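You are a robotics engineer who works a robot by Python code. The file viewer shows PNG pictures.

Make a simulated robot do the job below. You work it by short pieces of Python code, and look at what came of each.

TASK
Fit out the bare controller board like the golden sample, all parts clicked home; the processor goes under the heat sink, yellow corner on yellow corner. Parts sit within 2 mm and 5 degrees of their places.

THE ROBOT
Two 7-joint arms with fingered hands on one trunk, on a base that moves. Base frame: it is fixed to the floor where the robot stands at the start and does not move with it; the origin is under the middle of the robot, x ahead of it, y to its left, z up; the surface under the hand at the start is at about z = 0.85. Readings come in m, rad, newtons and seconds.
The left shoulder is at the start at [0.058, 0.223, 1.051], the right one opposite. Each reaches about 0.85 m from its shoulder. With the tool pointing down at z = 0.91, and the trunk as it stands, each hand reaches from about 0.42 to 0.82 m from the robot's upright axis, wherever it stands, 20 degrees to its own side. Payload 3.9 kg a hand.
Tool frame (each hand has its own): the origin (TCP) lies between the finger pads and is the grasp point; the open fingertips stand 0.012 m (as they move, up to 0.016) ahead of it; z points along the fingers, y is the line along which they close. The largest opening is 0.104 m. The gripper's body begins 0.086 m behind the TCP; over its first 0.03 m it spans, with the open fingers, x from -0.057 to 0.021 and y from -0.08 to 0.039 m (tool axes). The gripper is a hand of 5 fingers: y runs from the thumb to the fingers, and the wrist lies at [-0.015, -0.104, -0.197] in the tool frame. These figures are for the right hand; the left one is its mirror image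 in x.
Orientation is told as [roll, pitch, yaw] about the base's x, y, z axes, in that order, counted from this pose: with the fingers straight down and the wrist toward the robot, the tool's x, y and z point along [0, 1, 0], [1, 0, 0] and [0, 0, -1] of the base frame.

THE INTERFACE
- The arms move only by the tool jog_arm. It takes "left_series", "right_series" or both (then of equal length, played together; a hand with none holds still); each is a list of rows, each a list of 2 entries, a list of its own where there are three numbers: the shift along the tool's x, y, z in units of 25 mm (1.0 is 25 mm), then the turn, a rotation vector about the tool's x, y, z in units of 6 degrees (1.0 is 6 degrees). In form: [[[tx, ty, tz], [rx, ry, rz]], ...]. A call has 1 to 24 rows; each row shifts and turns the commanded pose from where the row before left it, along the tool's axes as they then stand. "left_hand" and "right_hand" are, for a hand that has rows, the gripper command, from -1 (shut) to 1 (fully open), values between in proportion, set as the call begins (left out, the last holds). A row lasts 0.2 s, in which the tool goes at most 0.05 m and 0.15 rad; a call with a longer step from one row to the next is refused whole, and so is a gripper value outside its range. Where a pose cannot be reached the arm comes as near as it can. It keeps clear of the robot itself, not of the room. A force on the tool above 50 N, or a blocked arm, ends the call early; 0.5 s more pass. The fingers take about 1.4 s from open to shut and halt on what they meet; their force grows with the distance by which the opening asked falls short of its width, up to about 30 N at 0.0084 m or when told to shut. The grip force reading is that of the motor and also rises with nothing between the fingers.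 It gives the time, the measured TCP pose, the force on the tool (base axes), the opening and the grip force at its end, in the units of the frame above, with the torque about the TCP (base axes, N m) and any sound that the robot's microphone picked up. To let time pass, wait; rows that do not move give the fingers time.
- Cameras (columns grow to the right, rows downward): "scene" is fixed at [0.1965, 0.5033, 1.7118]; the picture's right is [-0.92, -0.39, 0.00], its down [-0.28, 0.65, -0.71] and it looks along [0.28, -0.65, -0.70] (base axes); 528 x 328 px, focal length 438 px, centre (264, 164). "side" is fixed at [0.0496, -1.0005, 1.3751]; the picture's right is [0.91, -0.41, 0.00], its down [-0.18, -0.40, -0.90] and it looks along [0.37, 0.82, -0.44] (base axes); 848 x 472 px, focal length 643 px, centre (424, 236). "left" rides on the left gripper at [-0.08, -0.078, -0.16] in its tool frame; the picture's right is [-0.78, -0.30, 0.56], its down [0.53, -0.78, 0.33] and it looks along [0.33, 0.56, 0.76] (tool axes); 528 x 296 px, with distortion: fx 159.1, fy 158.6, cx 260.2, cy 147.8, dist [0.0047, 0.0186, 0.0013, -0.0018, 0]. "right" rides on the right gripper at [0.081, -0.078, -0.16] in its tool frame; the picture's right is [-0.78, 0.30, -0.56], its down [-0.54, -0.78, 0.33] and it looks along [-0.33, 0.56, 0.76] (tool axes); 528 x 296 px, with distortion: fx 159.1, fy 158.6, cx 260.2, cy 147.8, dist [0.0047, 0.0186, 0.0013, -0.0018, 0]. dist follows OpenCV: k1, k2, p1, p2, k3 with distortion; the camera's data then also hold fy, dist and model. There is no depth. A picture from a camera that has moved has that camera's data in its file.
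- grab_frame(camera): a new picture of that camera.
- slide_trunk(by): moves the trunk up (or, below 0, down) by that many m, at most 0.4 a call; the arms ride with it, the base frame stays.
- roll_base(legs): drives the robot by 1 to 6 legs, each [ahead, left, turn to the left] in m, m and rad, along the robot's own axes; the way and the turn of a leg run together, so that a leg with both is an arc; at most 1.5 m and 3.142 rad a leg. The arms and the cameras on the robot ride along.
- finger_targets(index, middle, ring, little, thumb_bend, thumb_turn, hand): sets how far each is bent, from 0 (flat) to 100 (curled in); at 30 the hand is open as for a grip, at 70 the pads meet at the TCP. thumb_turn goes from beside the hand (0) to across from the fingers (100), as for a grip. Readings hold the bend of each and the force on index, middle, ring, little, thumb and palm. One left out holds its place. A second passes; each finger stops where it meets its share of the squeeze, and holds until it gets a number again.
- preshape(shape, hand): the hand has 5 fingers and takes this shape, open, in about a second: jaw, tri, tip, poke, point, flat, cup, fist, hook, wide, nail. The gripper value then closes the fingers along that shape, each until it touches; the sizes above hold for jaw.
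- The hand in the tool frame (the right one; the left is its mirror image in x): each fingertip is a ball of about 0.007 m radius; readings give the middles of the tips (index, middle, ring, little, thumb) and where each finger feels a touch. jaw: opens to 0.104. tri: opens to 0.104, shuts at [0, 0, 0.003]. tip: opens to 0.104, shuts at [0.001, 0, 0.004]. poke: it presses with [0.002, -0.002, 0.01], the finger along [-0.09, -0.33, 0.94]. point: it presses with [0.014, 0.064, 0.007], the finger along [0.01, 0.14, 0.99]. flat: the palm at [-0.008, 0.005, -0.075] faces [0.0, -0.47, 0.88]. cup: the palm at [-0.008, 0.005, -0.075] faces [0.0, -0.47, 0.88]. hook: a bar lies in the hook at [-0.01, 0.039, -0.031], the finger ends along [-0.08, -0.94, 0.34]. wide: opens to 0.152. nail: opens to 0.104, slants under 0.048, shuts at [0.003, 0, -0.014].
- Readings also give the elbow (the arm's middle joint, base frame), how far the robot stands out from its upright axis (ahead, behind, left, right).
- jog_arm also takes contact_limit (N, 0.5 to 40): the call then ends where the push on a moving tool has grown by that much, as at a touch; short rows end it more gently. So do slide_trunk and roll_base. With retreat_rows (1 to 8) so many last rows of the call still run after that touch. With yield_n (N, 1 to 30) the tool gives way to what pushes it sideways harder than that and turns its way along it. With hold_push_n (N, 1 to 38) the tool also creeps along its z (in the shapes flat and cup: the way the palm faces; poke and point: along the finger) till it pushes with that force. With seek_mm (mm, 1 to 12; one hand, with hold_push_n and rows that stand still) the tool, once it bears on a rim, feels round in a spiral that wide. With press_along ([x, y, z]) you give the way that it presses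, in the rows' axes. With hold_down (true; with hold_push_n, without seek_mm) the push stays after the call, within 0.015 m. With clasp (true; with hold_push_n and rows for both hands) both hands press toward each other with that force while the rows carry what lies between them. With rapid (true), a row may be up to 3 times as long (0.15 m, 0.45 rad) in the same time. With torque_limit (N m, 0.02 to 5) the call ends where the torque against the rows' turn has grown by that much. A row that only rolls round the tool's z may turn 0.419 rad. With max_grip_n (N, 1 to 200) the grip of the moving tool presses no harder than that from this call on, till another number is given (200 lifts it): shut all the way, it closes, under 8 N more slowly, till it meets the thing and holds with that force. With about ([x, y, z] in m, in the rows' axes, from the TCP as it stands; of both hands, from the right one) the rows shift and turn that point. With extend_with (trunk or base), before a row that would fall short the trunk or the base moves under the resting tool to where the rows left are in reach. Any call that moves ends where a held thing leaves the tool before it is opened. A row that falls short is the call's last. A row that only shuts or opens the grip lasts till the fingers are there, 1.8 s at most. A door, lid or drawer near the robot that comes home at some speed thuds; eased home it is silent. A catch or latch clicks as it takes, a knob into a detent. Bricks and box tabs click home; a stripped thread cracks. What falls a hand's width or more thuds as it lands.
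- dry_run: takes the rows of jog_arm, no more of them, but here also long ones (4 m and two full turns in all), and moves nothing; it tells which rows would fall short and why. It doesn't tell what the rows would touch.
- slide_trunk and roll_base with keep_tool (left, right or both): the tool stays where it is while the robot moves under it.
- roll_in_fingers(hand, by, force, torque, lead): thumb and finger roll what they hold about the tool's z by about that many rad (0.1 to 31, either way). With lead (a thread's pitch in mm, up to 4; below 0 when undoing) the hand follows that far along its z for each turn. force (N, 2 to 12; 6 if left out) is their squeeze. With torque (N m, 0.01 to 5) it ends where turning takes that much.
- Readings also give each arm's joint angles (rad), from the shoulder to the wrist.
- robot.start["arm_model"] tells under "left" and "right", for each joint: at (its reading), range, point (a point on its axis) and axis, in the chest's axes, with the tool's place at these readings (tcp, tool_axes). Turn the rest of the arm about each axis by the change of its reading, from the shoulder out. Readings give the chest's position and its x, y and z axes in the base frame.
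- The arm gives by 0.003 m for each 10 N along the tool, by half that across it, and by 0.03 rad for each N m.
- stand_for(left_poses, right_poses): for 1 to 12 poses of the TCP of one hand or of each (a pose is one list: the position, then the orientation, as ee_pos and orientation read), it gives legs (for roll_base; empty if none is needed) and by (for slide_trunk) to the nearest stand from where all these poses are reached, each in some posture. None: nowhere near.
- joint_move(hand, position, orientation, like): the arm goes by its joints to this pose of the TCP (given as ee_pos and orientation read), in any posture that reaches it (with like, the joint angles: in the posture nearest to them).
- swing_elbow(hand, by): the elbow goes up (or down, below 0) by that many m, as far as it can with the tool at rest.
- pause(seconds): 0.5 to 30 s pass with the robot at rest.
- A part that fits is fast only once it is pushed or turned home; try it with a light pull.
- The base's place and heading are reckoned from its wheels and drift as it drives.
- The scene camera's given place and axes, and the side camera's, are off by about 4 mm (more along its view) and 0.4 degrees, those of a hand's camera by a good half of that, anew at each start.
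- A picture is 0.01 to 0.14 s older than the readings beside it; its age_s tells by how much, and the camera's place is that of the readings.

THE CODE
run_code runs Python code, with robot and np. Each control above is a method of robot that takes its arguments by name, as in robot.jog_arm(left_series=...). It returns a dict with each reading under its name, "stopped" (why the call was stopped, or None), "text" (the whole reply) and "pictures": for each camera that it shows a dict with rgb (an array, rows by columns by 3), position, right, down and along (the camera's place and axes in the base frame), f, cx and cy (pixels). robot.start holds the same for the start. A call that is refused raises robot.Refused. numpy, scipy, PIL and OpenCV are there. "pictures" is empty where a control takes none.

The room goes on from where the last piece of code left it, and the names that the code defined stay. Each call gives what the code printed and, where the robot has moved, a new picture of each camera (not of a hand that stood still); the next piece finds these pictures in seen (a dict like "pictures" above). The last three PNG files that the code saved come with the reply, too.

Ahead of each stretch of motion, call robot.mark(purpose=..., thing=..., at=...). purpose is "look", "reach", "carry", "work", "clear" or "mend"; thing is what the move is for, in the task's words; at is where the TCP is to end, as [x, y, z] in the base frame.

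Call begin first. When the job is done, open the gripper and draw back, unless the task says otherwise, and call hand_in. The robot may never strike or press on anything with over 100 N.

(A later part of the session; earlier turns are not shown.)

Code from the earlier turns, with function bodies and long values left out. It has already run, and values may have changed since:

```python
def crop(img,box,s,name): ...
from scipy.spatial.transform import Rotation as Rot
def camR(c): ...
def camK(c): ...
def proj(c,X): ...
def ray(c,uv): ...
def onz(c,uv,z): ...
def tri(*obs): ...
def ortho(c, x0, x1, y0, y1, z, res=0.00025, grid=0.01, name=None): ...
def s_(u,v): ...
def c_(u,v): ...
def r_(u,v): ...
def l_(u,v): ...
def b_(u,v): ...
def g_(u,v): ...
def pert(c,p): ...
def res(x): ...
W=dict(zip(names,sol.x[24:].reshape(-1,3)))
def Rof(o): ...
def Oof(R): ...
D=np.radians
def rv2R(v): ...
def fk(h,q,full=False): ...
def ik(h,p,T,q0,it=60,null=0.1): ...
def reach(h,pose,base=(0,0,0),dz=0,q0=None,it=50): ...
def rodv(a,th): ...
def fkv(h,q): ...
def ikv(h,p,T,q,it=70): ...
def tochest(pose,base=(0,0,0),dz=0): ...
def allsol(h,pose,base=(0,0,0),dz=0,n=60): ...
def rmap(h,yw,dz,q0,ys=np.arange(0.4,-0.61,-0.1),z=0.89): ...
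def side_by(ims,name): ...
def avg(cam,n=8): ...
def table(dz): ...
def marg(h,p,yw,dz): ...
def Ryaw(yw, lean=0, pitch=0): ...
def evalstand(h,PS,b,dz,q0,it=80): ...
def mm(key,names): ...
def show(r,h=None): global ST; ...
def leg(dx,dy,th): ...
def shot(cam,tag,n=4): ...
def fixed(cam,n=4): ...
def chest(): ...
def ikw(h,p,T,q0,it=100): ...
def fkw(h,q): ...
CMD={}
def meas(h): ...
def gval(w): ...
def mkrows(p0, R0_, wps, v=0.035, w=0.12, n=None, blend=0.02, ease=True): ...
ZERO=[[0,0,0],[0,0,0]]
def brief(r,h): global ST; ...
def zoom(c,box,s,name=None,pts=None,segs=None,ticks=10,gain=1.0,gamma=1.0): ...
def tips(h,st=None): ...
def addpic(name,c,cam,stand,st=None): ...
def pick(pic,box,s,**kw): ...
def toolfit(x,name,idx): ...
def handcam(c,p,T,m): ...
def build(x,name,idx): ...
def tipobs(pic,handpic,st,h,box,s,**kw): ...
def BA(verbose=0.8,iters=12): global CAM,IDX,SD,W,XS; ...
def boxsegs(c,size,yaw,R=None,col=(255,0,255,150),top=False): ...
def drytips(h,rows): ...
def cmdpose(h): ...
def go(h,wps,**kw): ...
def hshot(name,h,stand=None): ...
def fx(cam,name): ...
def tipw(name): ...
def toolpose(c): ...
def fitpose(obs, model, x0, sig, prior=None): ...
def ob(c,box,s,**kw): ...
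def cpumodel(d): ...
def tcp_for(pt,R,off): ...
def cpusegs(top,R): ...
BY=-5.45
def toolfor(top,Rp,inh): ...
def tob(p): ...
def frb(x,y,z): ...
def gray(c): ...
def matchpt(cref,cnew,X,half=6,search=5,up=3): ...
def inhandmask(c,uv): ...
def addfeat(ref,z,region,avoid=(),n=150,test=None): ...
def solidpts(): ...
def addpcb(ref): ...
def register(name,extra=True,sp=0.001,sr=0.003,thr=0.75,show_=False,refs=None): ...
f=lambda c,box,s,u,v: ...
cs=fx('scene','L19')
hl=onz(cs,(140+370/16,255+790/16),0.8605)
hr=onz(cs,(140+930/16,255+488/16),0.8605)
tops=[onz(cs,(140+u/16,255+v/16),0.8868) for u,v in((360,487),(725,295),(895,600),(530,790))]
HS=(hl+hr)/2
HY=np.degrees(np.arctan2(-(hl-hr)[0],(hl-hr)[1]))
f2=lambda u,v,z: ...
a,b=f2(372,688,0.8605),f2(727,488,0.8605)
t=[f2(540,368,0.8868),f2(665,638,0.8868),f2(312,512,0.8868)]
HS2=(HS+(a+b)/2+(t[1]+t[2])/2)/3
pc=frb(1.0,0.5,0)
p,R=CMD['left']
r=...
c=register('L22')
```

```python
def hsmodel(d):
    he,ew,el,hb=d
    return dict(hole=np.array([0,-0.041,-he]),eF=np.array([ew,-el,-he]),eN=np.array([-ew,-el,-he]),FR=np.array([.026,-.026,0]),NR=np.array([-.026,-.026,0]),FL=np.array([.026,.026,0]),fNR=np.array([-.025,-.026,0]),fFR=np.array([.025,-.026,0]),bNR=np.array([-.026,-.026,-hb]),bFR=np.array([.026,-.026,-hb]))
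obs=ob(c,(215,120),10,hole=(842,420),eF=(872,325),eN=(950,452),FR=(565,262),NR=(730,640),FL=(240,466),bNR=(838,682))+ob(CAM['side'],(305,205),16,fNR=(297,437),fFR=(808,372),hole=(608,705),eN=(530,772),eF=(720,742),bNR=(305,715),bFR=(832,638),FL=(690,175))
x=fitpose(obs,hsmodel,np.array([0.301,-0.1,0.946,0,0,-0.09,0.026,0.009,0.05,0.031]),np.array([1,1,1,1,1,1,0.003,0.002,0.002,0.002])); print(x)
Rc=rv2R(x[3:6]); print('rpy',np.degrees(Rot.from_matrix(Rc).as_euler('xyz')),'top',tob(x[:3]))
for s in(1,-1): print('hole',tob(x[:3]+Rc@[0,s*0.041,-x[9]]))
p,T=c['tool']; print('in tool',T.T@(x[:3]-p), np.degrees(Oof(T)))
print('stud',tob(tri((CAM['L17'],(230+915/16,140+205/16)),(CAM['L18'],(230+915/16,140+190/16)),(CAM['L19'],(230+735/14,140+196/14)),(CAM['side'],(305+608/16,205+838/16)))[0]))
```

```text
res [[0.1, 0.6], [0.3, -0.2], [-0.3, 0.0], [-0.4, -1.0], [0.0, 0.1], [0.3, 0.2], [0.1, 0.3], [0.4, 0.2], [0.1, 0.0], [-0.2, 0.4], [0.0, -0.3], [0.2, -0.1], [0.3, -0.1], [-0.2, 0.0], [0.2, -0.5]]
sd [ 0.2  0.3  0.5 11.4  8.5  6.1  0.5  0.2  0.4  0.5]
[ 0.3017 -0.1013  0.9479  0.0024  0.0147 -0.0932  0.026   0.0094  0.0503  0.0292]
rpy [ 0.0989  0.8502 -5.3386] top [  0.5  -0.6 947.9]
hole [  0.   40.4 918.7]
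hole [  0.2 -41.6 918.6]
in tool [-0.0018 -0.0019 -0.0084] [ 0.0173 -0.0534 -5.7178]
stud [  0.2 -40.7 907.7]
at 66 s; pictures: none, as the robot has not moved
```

```python
p,R=CMD['left']; d=rv2R([0,0,D(BY)])@np.array([-0.0001,0.0004,0])
r=go('left',[(p+d+[0,0,-0.004],R),(p+d+[0,0,-0.033],R)],v=0.003,contact_limit=5,ease=False,blend=0)
c=hshot('L23','left'); c=register('L23')
zoom(c,(215,120,335,240),9,'a.png',gamma=0.7)
zoom(fx('side','L23'),(305,215,375,280),16,'b.png',gamma=0.7)
```

```text
stopped: stopped in row 12 (left hand): the force on the tool changed by as much as was asked; the commanded pose now lies on the row's line, as far along as the tool got | t: 68.9 | ee_pos: [0.3017, -0.0996, 0.9144] | orientation: [-0.001, -0.003, -0.098] | contact_force: [-0.1, 0.7, 1.0] | moment: [0.02, 0.0, 0.03] | gripper_width: 0.0459 | gripper_force: 12.0 | bend: [53.0, 53.0, 100.0, 100.0, 53.0, 100.0] | finger forces: [5.9, 6.5, 0.1, 0.1, 12.0, 0.0] | fingertips: [[-0.0082, 0.0301, 0.0046], [0.0092, 0.0297, 0.0044], [0.0248, -0.0039, -0.0658], [0.0368, -0.0042, -0.0712], [-0.0002, -0.032, 0.0032]] | touch: [[-0.0078, 0.0253, 0.0041], [0.009, 0.0246, 0.0037], -, -, [0.0001, -0.0273, 0.0031]] | joint angles: [2.114, 0.325, -1.761, 1.967, 1.285, -1.642, 1.998] | left joints allow a turn about the tool's z of: [4.363, -1.745] | stopped in row 12 (left hand): the force on the tool changed by as much as was asked; the commanded pose now lies on the row's line, as far along as the tool got
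  miss mm [-0.5  0.2  8.4] deg [-0.07 -0.17 -0.17] rows 12
  cmd now [ 0.3023 -0.0994  0.914 ] [-0.03  0.03 -5.47]
registered L23 81 pts, median px 0.14 shift mm [ 0.9 -0.3  0.2] mrad [-0.7  0.5 -1.1] tcp [ 0.3029 -0.0998  0.9144] - cmd [ 0.6 -0.4  0.4]
at 69 s; pictures: scene, left, side, a.png, b.png
```

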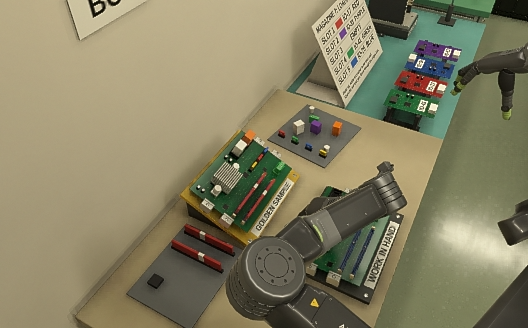

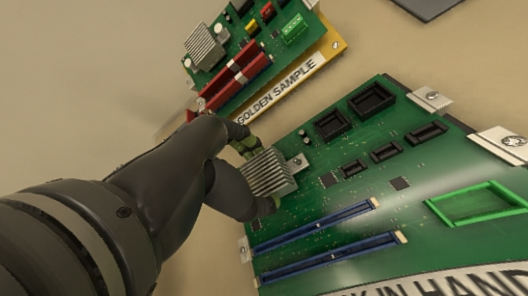

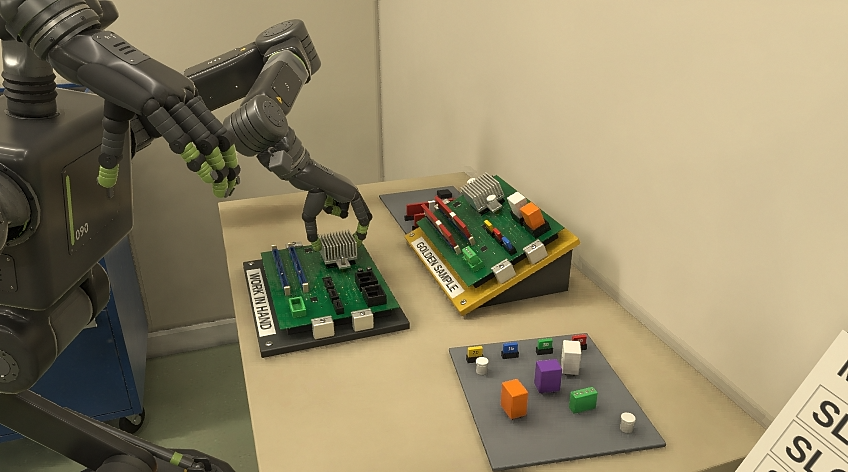

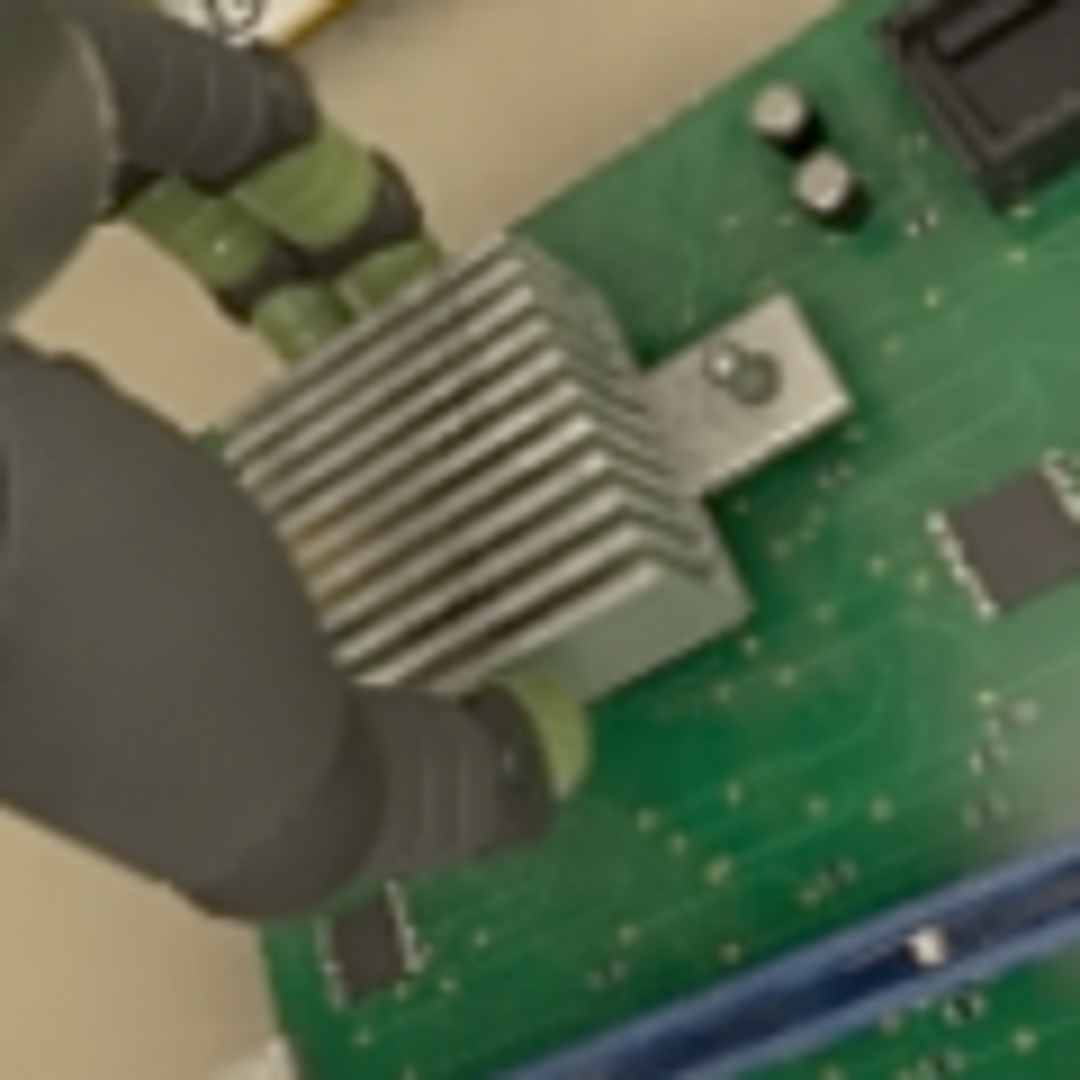

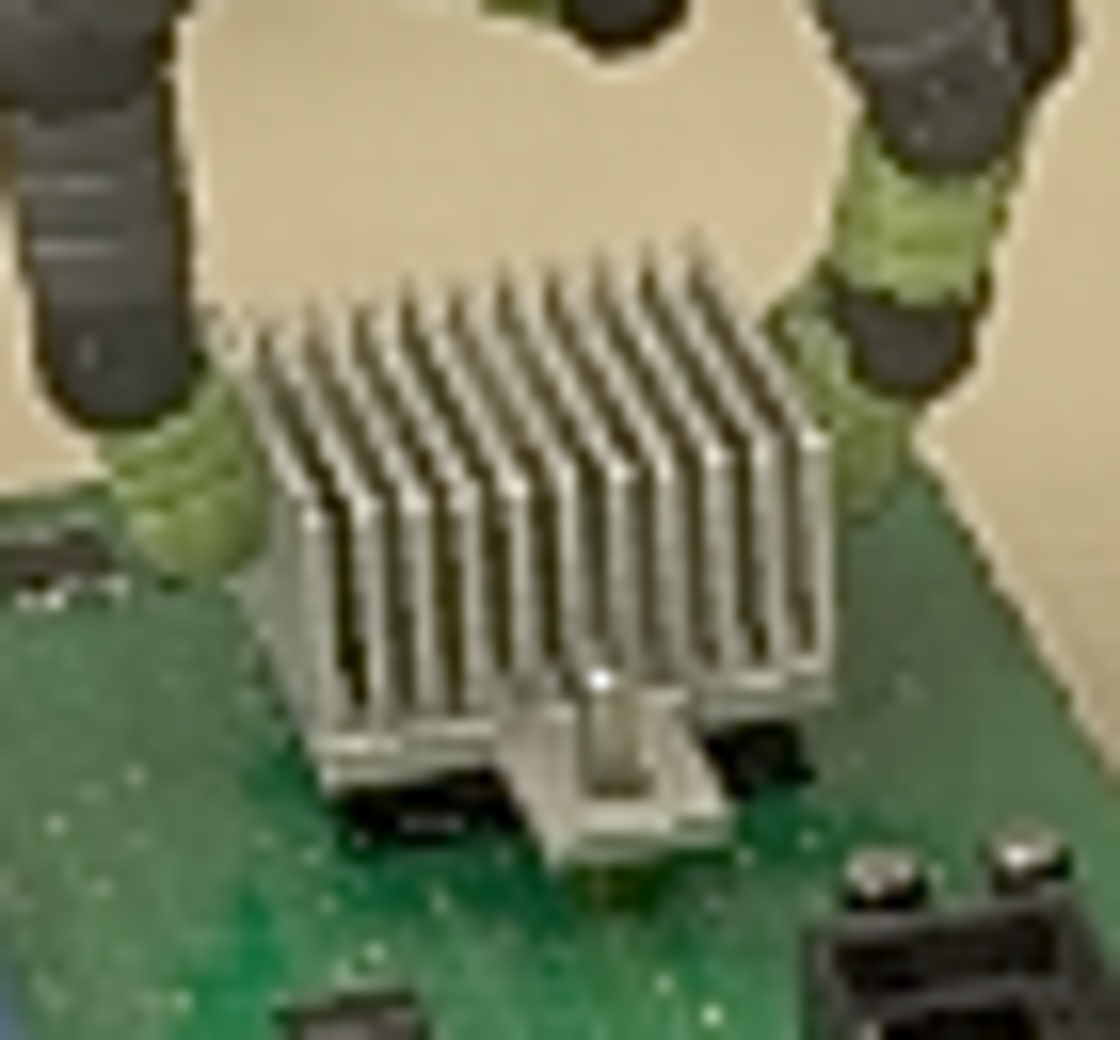

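```python
p,R=CMD['left']
robot.mark(purpose='work',thing='heat sink',at=p.tolist())
r=go('left',[(p+[0,0,-0.006],R)],v=0.002,contact_limit=10,ease=False)
print(W['ram1near'],W['ram1far'],W['ram1lab'])
if abs(ST['left_ee_pos'][2]-0.9144)<0.002:
    robot.mark(purpose='clear',thing='heat sink',at=[float(p[0]),float(p[1]),0.95])
    p,R=CMD['left']; r=go('left',[(p+[0,0,0.001],R)],grip=gval(0.062),n=1,still=1)
    RC1=(W['ram1near']+W['ram1far'])/2; RY1=np.degrees(np.arctan2(*(W['ram1far']-W['ram1near'])[1::-1]))
    robot.mark(purpose='reach',thing='first memory module',at=[float(RC1[0]),float(RC1[1]),0.884])
    r=go('left',[(p+[0,0,0.04],None),([0.41,0.02,0.965],Ryaw(-48)),([0.51,0.045,0.945],Ryaw(-88)),([RC1[0],RC1[1],0.915],Ryaw(RY1-90))],v=0.035,w=0.125)
    c=hshot('L24','left')
    zoom(c,(190,80,370,290),6,'a.png',gamma=0.7,pts=W)
```

```text
stopped: None | t: 70.0 | ee_pos: [0.3026, -0.0992, 0.9142] | orientation: [-0.004, -0.006, -0.101] | contact_force: [-0.5, -0.1, 10.4] | moment: [0.03, 0.05, 0.04] | gripper_width: 0.0461 | gripper_force: 12.1 | bend: [53.0, 53.0, 100.0, 100.0, 53.0, 100.0] | finger forces: [5.7, 6.2, 0.0, 0.1, 12.8, 0.0] | fingertips: [[-0.0076, 0.0297, 0.0042], [0.0082, 0.0293, 0.0037], [0.0248, -0.0039, -0.0658], [0.0368, -0.0042, -0.0712], [-0.0002, -0.032, 0.0032]] | touch: [[-0.0088, 0.0247, 0.0037], [0.0091, 0.0245, 0.0035], -, -, [0.0, -0.0272, 0.0027]] | joint angles: [2.108, 0.325, -1.765, 1.967, 1.276, -1.639, 2.002] | left joints allow a turn about the tool's z of: [4.363, -1.745]
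  miss mm [0.3 0.2 6.2] deg [-0.23 -0.36 -0.32] rows 4
[0.4878 0.0481 0.8882] [0.6197 0.0324 0.8881] [0.538  0.0419 0.8908]
stopped: None | t: 70.8 | ee_pos: [0.3016, -0.0981, 0.9091] | orientation: [-0.001, -0.001, -0.099] | contact_force: [-0.1, -0.7, -0.3] | moment: [0.04, 0.01, 0.0] | gripper_width: 0.0545 | gripper_force: 0.0 | bend: [49.0, 49.0, 100.0, 100.0, 49.0, 100.0] | finger forces: [0.0, 0.0, 0.1, 0.0, 0.1, 0.0] | fingertips: [[-0.009, 0.034, 0.0038], [0.0087, 0.0344, 0.004], [0.0242, -0.0049, -0.0652], [0.0365, -0.0043, -0.0705], [0.0001, -0.0372, 0.0025]] | joint angles: [2.103, 0.325, -1.768, 1.972, 1.274, -1.639, 2.007] | left joints allow a turn about the tool's z of: [4.363, -1.745]
  miss mm [-0.7  1.3  0.1] deg [-0.03 -0.09 -0.2 ] rows 2
stopped: None | t: 74.9 | ee_pos: [0.5541, 0.0408, 0.9144] | orientation: [-0.003, -0.002, -1.693] | contact_force: [0.1, -0.8, 0.2] | moment: [-0.01, 0.0, -0.03] | gripper_width: 0.062 | gripper_force: 0.0 | bend: [47.0, 46.0, 95.0, 96.0, 46.0, 99.0] | finger forces: [0.0, 0.0, 0.0, 0.1, 0.0, 0.0] | fingertips: [[-0.0088, 0.0368, 0.0037], [0.0083, 0.0381, 0.0033], [0.0247, -0.007, -0.0555], [0.0367, -0.0085, -0.061], [-0.0003, -0.0399, 0.0032]] | joint angles: [1.803, 0.737, -1.489, 0.97, 2.082, -1.342, -1.004] | left joints allow a turn about the tool's z of: [0.524, -3.316]
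  miss mm [ 0.4  0.5 -0.6] deg [-0.09  0.18 -0.22] rows 17
at 75 s; pictures: scene, left, side, a.png
```

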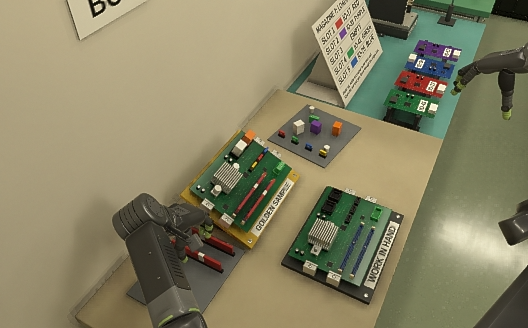

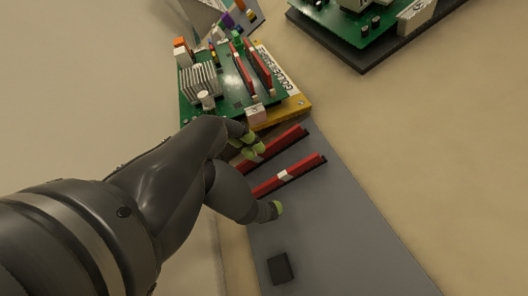

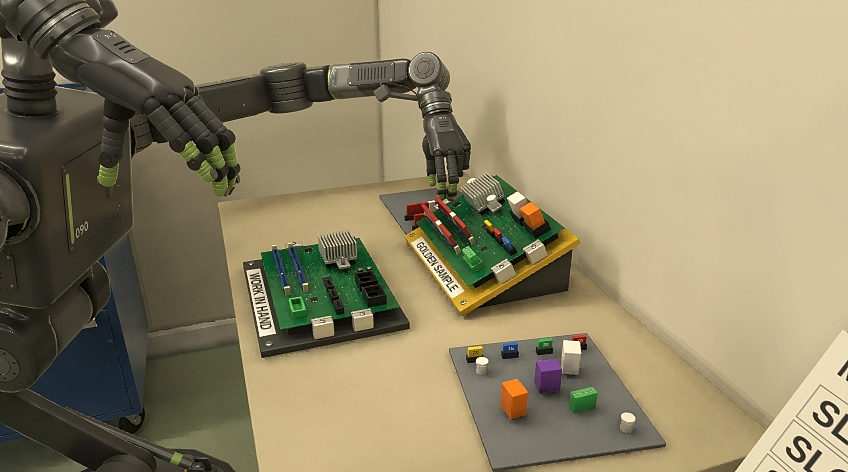

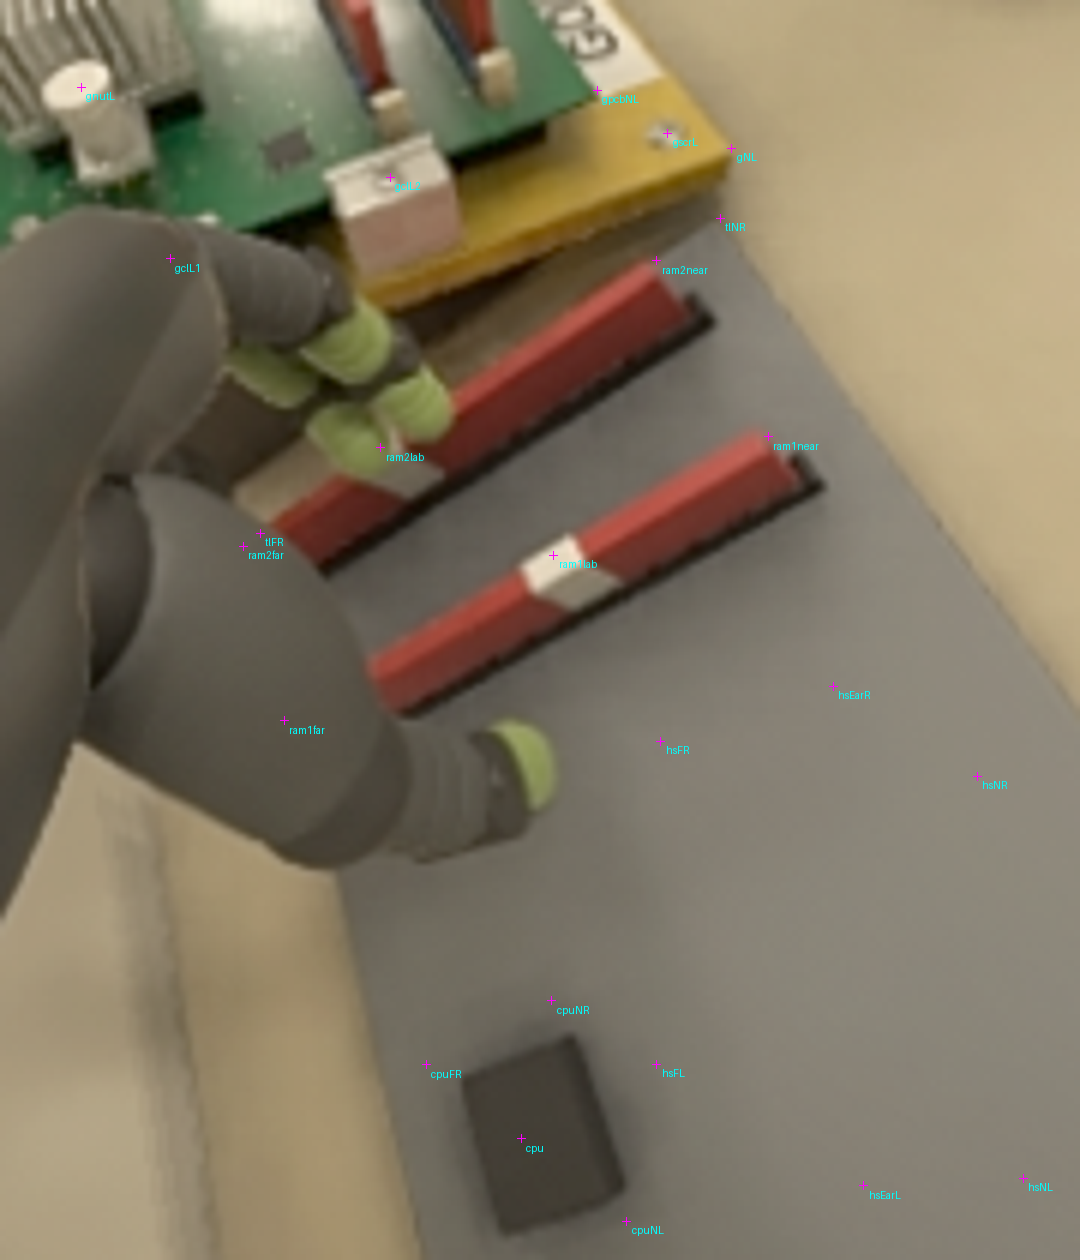

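```python
pick('L24',(190,80),6,gnutL=(79,88),gclL2=(389,176),gscrL=(664,134),gNL=(733,154),gpcbNL=(599,93),tlNR=(718,220),ram1lab=(553,559),ram1near=(761,435),ram2near=(653,263))
pick('L20',(215,110),8,ram1lab=(722,108),ram1near=(1000,226))
BA(1.0)
RC1=(W['ram1near']+W['ram1far'])/2; RY1=np.degrees(np.arctan2(*(W['ram1far']-W['ram1near'])[1::-1])); print(RC1,RY1,W['ram1lab'],np.linalg.norm(W['ram1far']-W['ram1near']))
RY1=(RY1-6.0)/2 if abs(RY1+6)<1.5 else RY1
r=go('left',[([RC1[0],RC1[1],0.908],Ryaw(RY1-90)),([RC1[0],RC1[1],0.8845],None)],grip=gval(0.02),v=0.007)
r=robot.jog_arm(left_series=[ZERO],left_hand=-1,max_grip_n=15); brief(r,'left')
c=hshot('L25','left')
zoom(c,(215,110,345,240),9,'a.png',gamma=0.7,pts=W)
```

```text
side [-12.4   0.3  -0.2   2.4   1.   -9.9] +- [1.7 1.7 1.2 1.5 1.7 1.5]
scene [ -1.    3.    6.1  -6.3  -2.1 -13.5] +- [2.  1.4 1.6 1.6 2.  1.6]
left [ 0.  -1.8  0.5  2.8  1.9 -1. ] +- [0.4 0.4 0.4 1.2 1.3 1.6]
right [ 0.3  0.3  0.  -2.8 -2.5 -0.2] +- [1.8 1.8 2.5 3.6 3.6 5. ]
st0 [ -2.5   1.8 -11.8] +- [0.7 1.  1.5]
L1 [ 0.8 -1.1  0.1 -0.7 -0.9  0.1]
L2 [ 0.   0.6 -0.4  0.4  0.2  0.6]
L3 [ 0.1  0.3  0.5  0.2 -0.1 -0.3]
L4 [-0.5  0.4  0.2  0.1  0.1 -0.4]
L9 [ 0.1 -0.  -0.   0.1 -0.1 -0. ]
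L16 [ 0.7 -0.4  0.2 -1.2  0.1  0.3]
L20 [-0.6  0.1 -0.3  0.1  0.  -0.2]
L24 [-0.3  0.   0.1 -0.1  0.2  0.1]
  off cpuFL L3 [-1.2  0.2]
  off r1NL L16 [-1.6 -1. ]
tips [[0.8, -0.1], [-0.2, 0.7], [-1.1, 0.7], [0.3, 0.1], [-0.1, 0.1], [-0.4, -0.1], [0.4, -0.6], [0.8, -0.1], [-0.2, 0.2], [0.2, 0.3], [-0.3, 0.0], [-0.5, 0.1]]
rms px 0.26564506327854437
[0.5541 0.04   0.8884] -6.705672107232145 [0.5383 0.0418 0.8905] 0.1327654604594682
stopped: None | t: 77.2 | ee_pos: [0.554, 0.0384, 0.8848] | orientation: [-0.004, -0.002, -1.684] | contact_force: [0.3, 0.2, -0.5] | moment: [0.01, 0.01, 0.0] | gripper_width: 0.0167 | gripper_force: 0.0 | bend: [62.0, 63.0, 95.0, 96.0, 63.0, 100.0] | finger forces: [0.0, 0.1, 0.0, 0.0, 0.1, 0.0] | fingertips: [[-0.0081, 0.0176, 0.0039], [0.0088, 0.0165, 0.0039], [0.0247, -0.007, -0.0555], [0.0353, -0.0081, -0.0621], [0.0002, -0.0165, 0.0036]] | joint angles: [1.745, 0.747, -1.482, 0.993, 2.065, -1.292, -1.011] | left joints allow a turn about the tool's z of: [0.524, -3.316]
  miss mm [-0.1 -1.6  0.3] deg [-0.09  0.24 -0.13] rows 7
stopped: None | t: 79.5 | ee_pos: [0.5533, 0.0402, 0.8834] | orientation: [-0.004, -0.003, -1.684] | contact_force: [-0.4, -2.0, 0.6] | mean force: [0.07, -0.52, 0.08] | moment: [-0.05, 0.01, 0.02] | gripper_width: 0.0004 | gripper_force: 15.0 | bend: [69.0, 70.0, 100.0, 100.0, 69.0, 100.0] | finger forces: [7.6, 7.8, 0.0, 0.0, 14.2, 0.0] | fingertips: [[-0.0079, 0.0068, 0.0037], [0.0093, 0.007, 0.0039], [0.0246, -0.0052, -0.0647], [0.0373, -0.0064, -0.0695], [0.0005, -0.008, 0.0039]] | touch: [[-0.0082, 0.0028, 0.0036], [0.0086, 0.003, 0.0034], -, -, [0.0002, -0.0033, 0.0027]] | joint angles: [1.744, 0.75, -1.48, 0.997, 2.065, -1.29, -1.011] | left joints allow a turn about the tool's z of: [0.524, -3.316]
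at 80 s; pictures: scene, left, side, a.png
```

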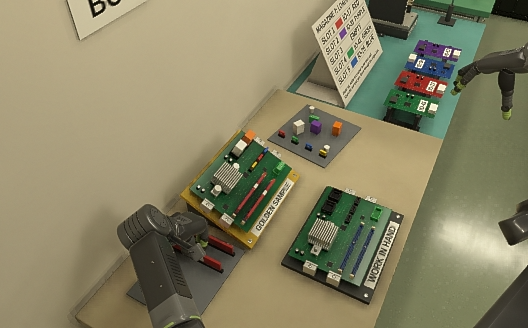

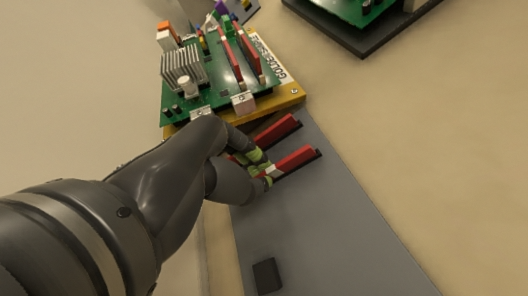

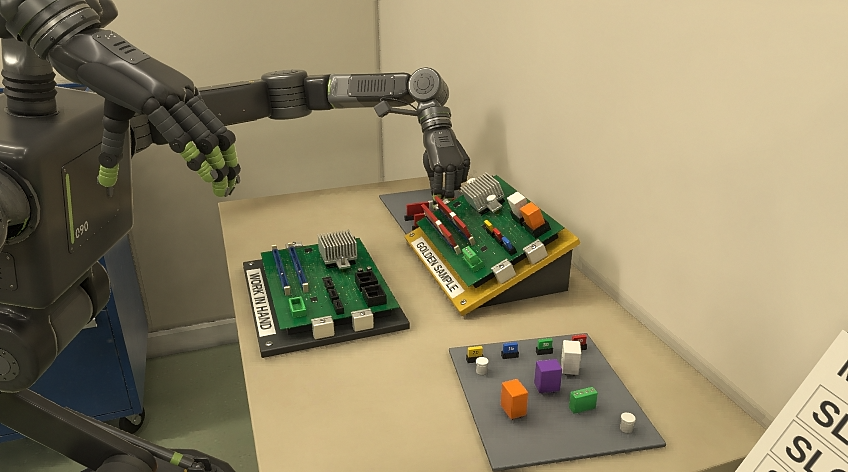

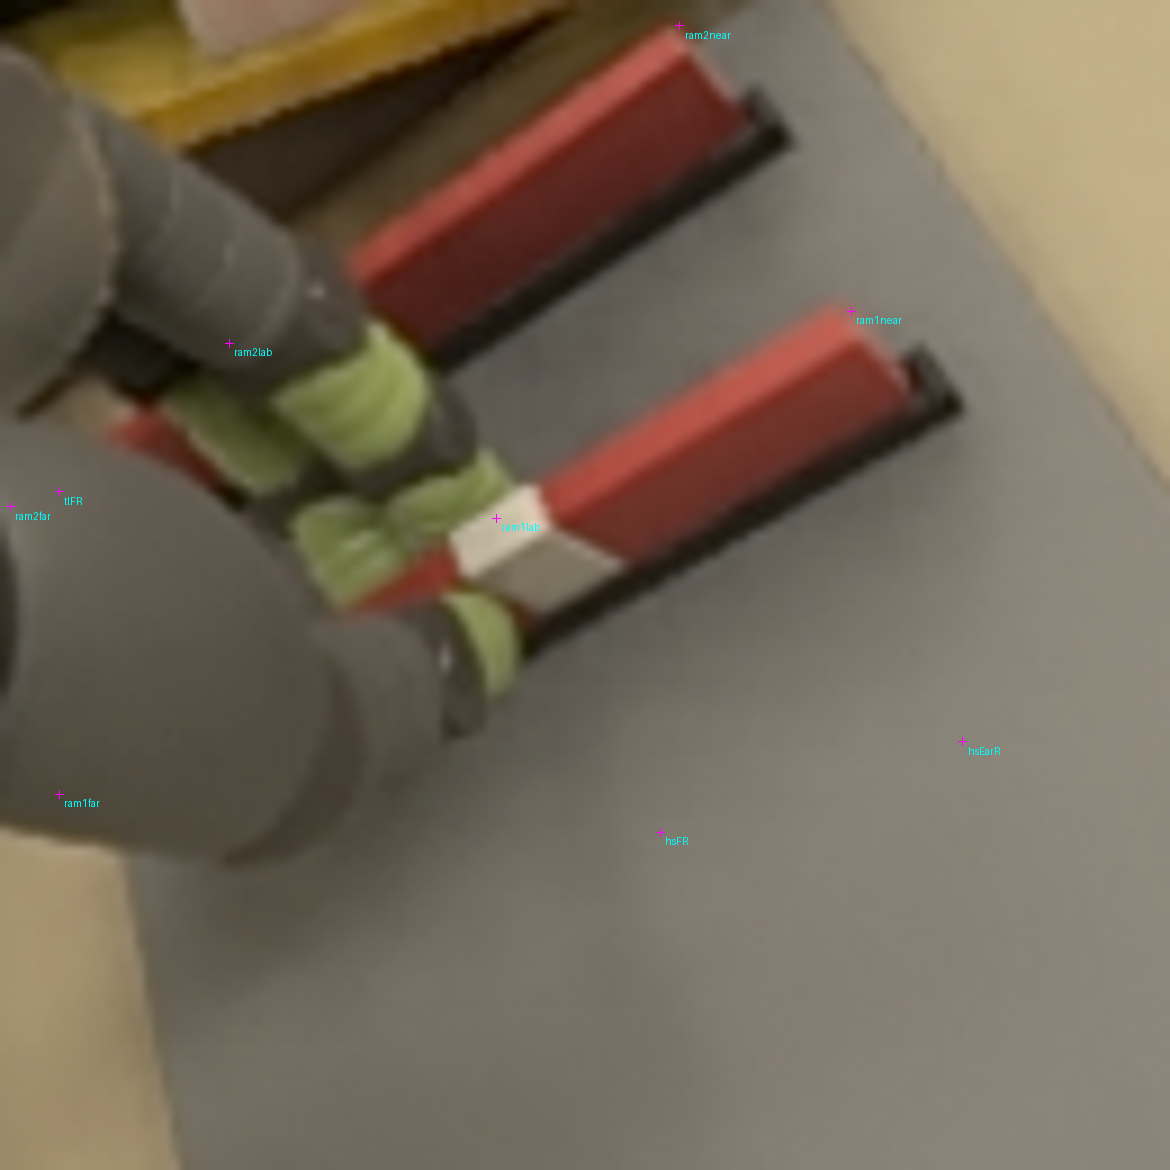

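```python
pc=frb(-94.2,-11.5,0)
robot.mark(purpose='carry',thing='first memory module',at=[float(pc[0]),float(pc[1]),0.912])
p,R=CMD['left']
r=go('left',[(p+[0,0,0.014],R)],v=0.006,n=3,ease=False,contact_limit=8)
if not r['stopped']:
    r=go('left',[(p+[-0.003,0.003,0.055],None),([0.42,0.035,0.965],Ryaw(-62)),([0.25,-0.055,0.965],Ryaw(-14)),([pc[0],pc[1]+0.003,0.955],Ryaw(BY)),([pc[0],pc[1],0.928],None)],v=0.03,w=0.11)
    c=hshot('L26','left'); c=register('L26')
    zoom(c,(215,90,365,240),8,'a.png',gamma=0.7,pts=W)
    zoom(fx('side','L26'),(255,205,335,300),13,'b.png',gamma=0.7)
    zoom(fx('side','L26'),(195,100,365,300),6,'c.png',gamma=0.7,pts=tipw('L26'))
```

```text
stopped: None | t: 80.7 | ee_pos: [0.5544, 0.0409, 0.9003] | orientation: [-0.002, -0.003, -1.682] | contact_force: [-0.2, 0.8, -0.4] | moment: [-0.03, 0.01, 0.01] | gripper_width: 0.0004 | gripper_force: 15.0 | bend: [69.0, 70.0, 100.0, 100.0, 69.0, 100.0] | finger forces: [7.2, 7.3, 0.0, 0.1, 14.4, 0.0] | fingertips: [[-0.0079, 0.0068, 0.0037], [0.0093, 0.007, 0.0039], [0.0256, -0.0051, -0.0645], [0.0373, -0.0064, -0.0695], [0.0005, -0.008, 0.0039]] | touch: [[-0.0079, 0.0033, 0.004], [0.0099, 0.0026, 0.0038], -, -, [-0.0005, -0.0028, 0.0023]] | joint angles: [1.799, 0.747, -1.525, 0.984, 2.1, -1.304, -1.009] | left joints allow a turn about the tool's z of: [0.524, -3.316]
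  miss mm [0.3 0.9 1.8] deg [-0.16  0.13 -0.02] rows 3
stopped: None | t: 85.7 | ee_pos: [0.2074, -0.1029, 0.9297] | orientation: [0.002, -0.002, -0.1] | contact_force: [-0.4, -0.4, 0.4] | moment: [-0.01, 0.0, 0.03] | gripper_width: 0.0001 | gripper_force: 14.9 | bend: [69.0, 70.0, 100.0, 100.0, 69.0, 100.0] | finger forces: [7.9, 7.1, 0.0, 0.1, 14.8, 0.1] | fingertips: [[-0.0089, 0.007, 0.0045], [0.0093, 0.007, 0.0039], [0.025, -0.0042, -0.0652], [0.0373, -0.0064, -0.0695], [-0.0002, -0.0085, 0.0032]] | touch: [[-0.0082, 0.0017, 0.0046], [0.0096, 0.0021, 0.0039], -, -, [0.0002, -0.0039, 0.0029]] | joint angles: [2.244, 0.145, -1.717, 2.075, 1.484, -1.693, 2.26] | left joints allow a turn about the tool's z of: [4.887, -1.396]
  miss mm [1.1 0.2 1.7] deg [ 0.1  -0.13 -0.28] rows 20
registered L26 7 pts, median px 0.28 shift mm [ 0.4 -0.8  0.7] mrad [-0.8 -0.6  5.7] tcp [ 0.2073 -0.1039  0.9294] - cmd [ 0.9 -0.7  1.4]
at 86 s; pictures: scene, left, side, a.png, b.png, c.png
```

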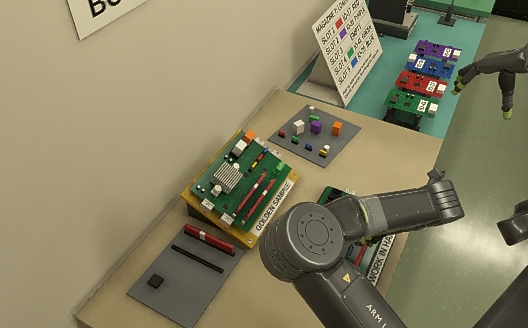

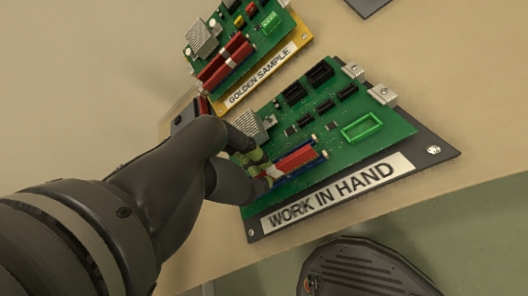

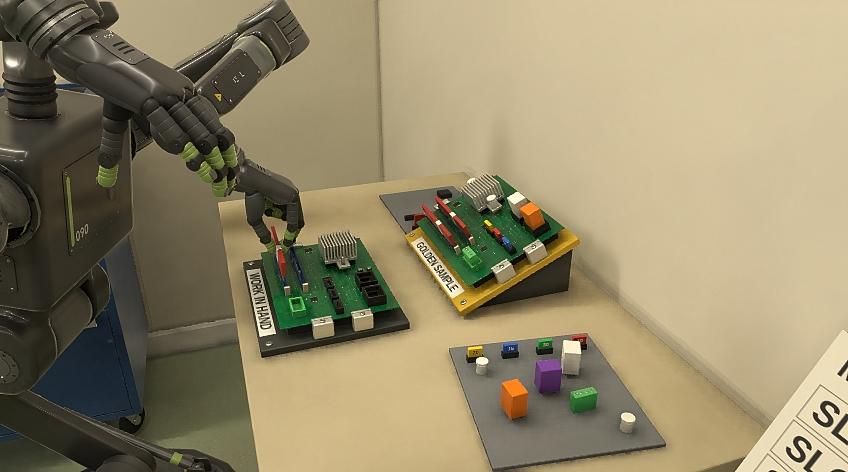

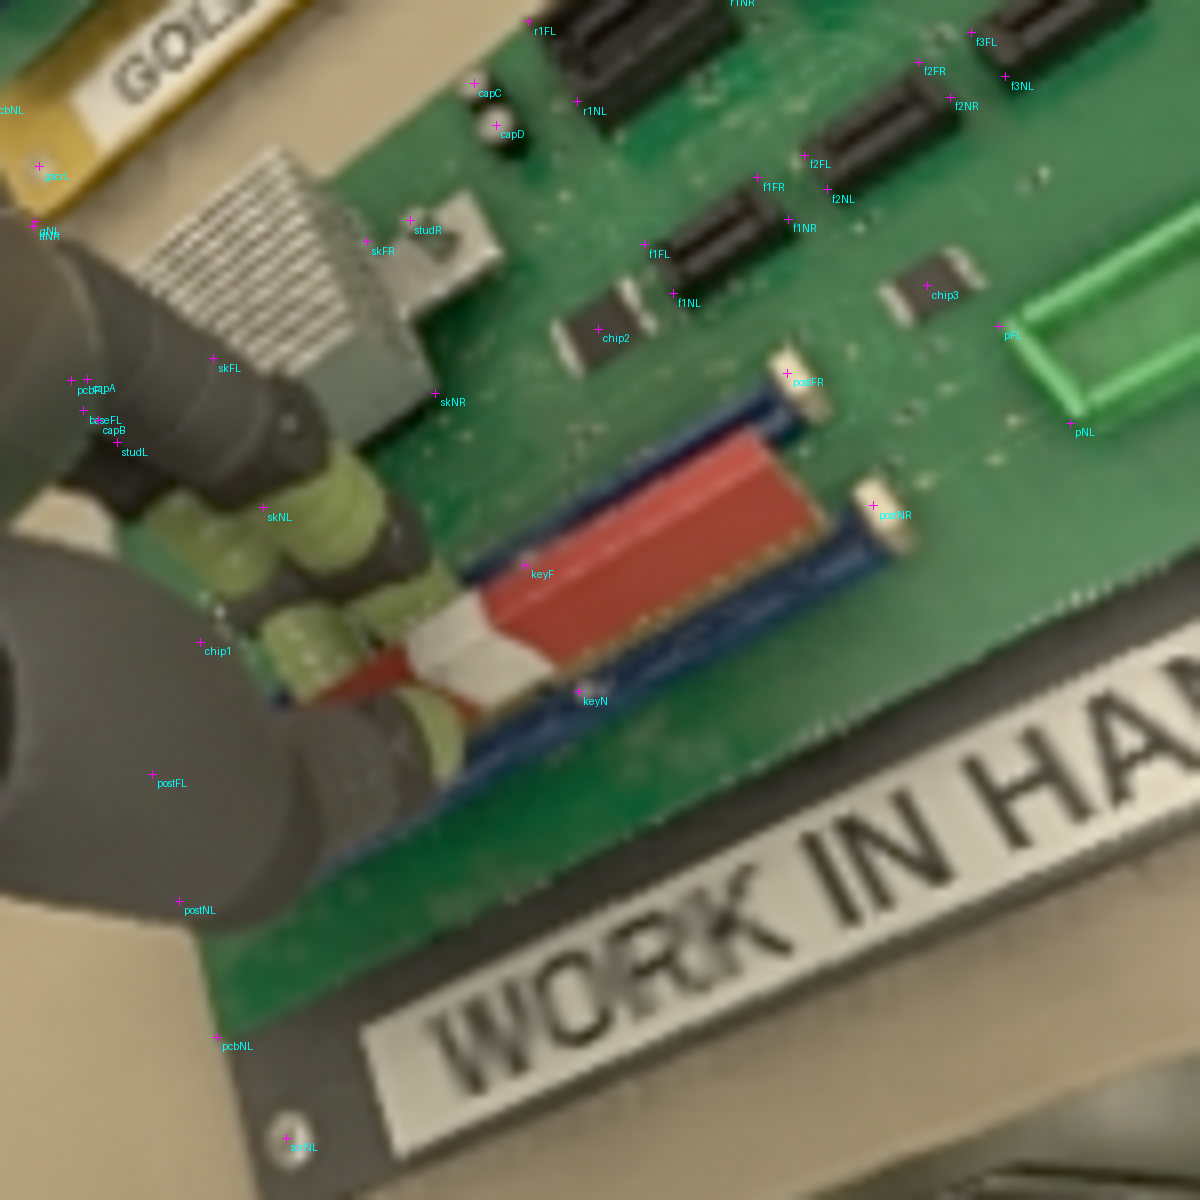

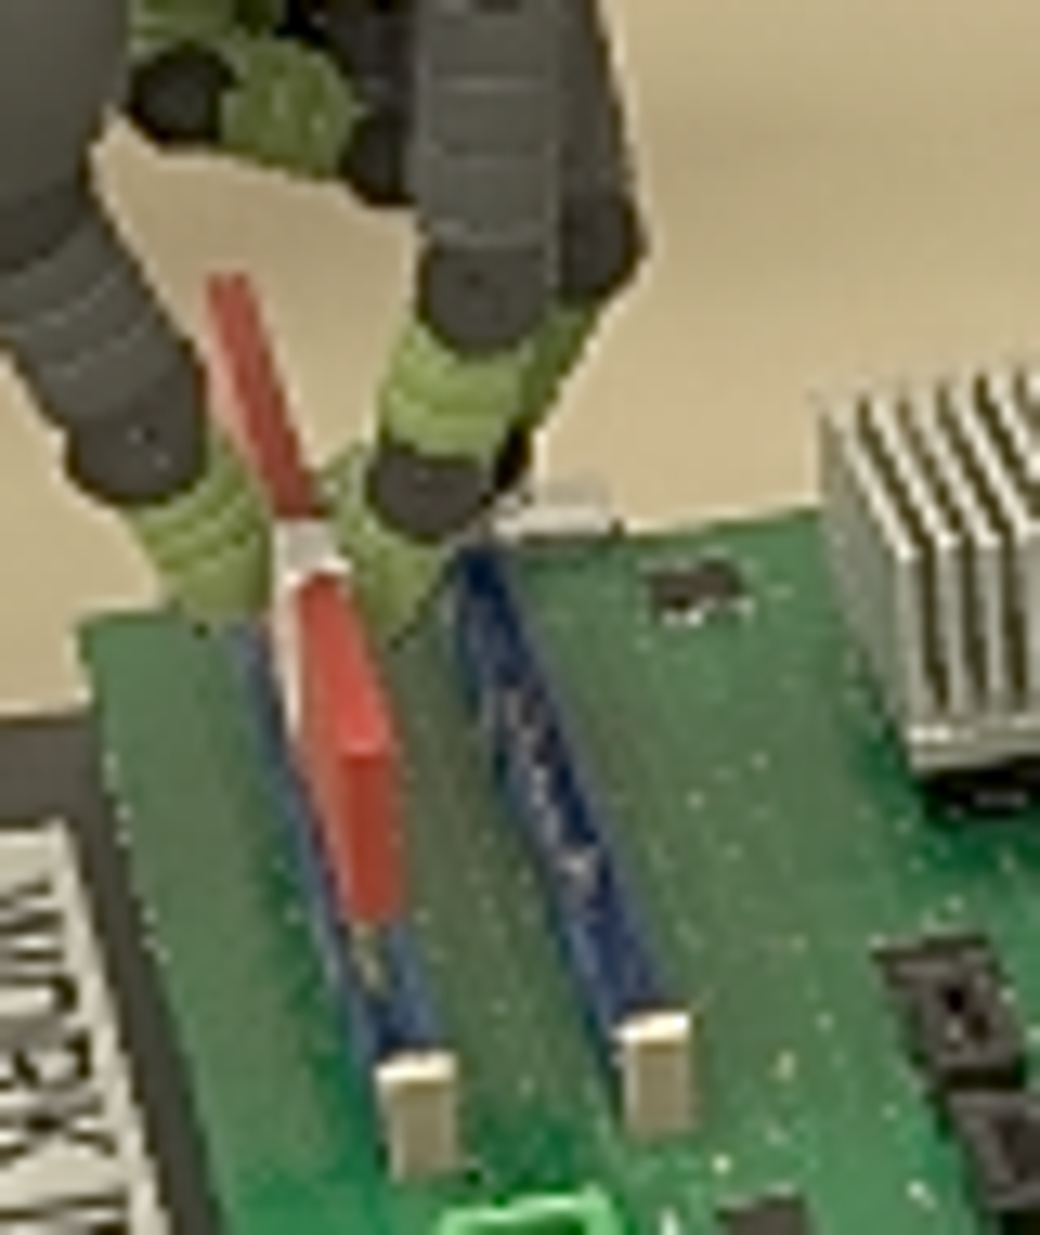

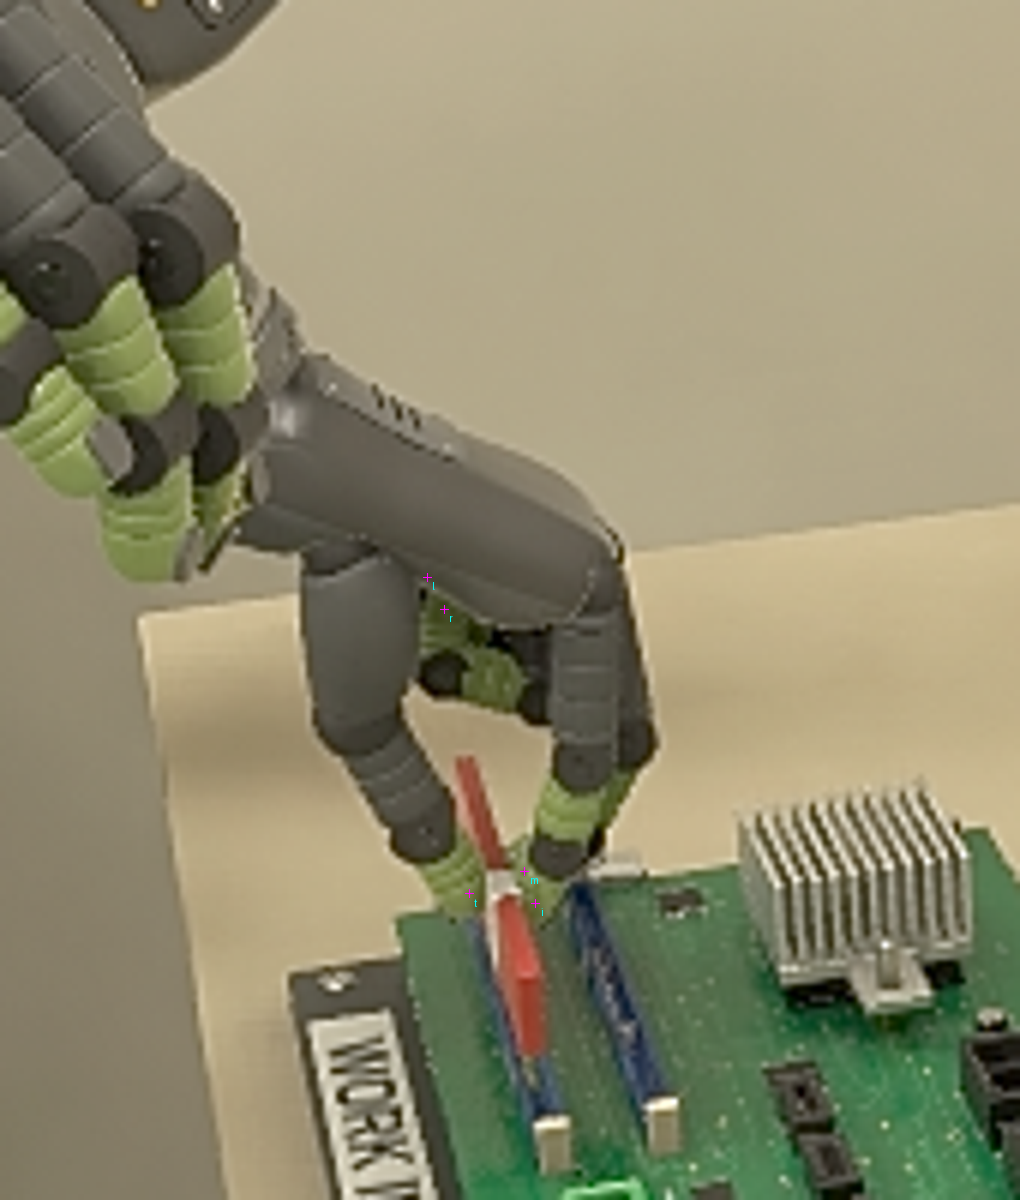

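```python
zoom(CAM['L26'],(290,20,480,220),7,'a.png',gamma=0.7)
side_by([zoom(CAM['L26'],(285,130,335,175),16,gamma=0.7),zoom(fx('side','L26'),(268,255,300,298),17,gamma=0.7)],'b.png')
```

```text
at 86 s; pictures: a.png, b.png
```

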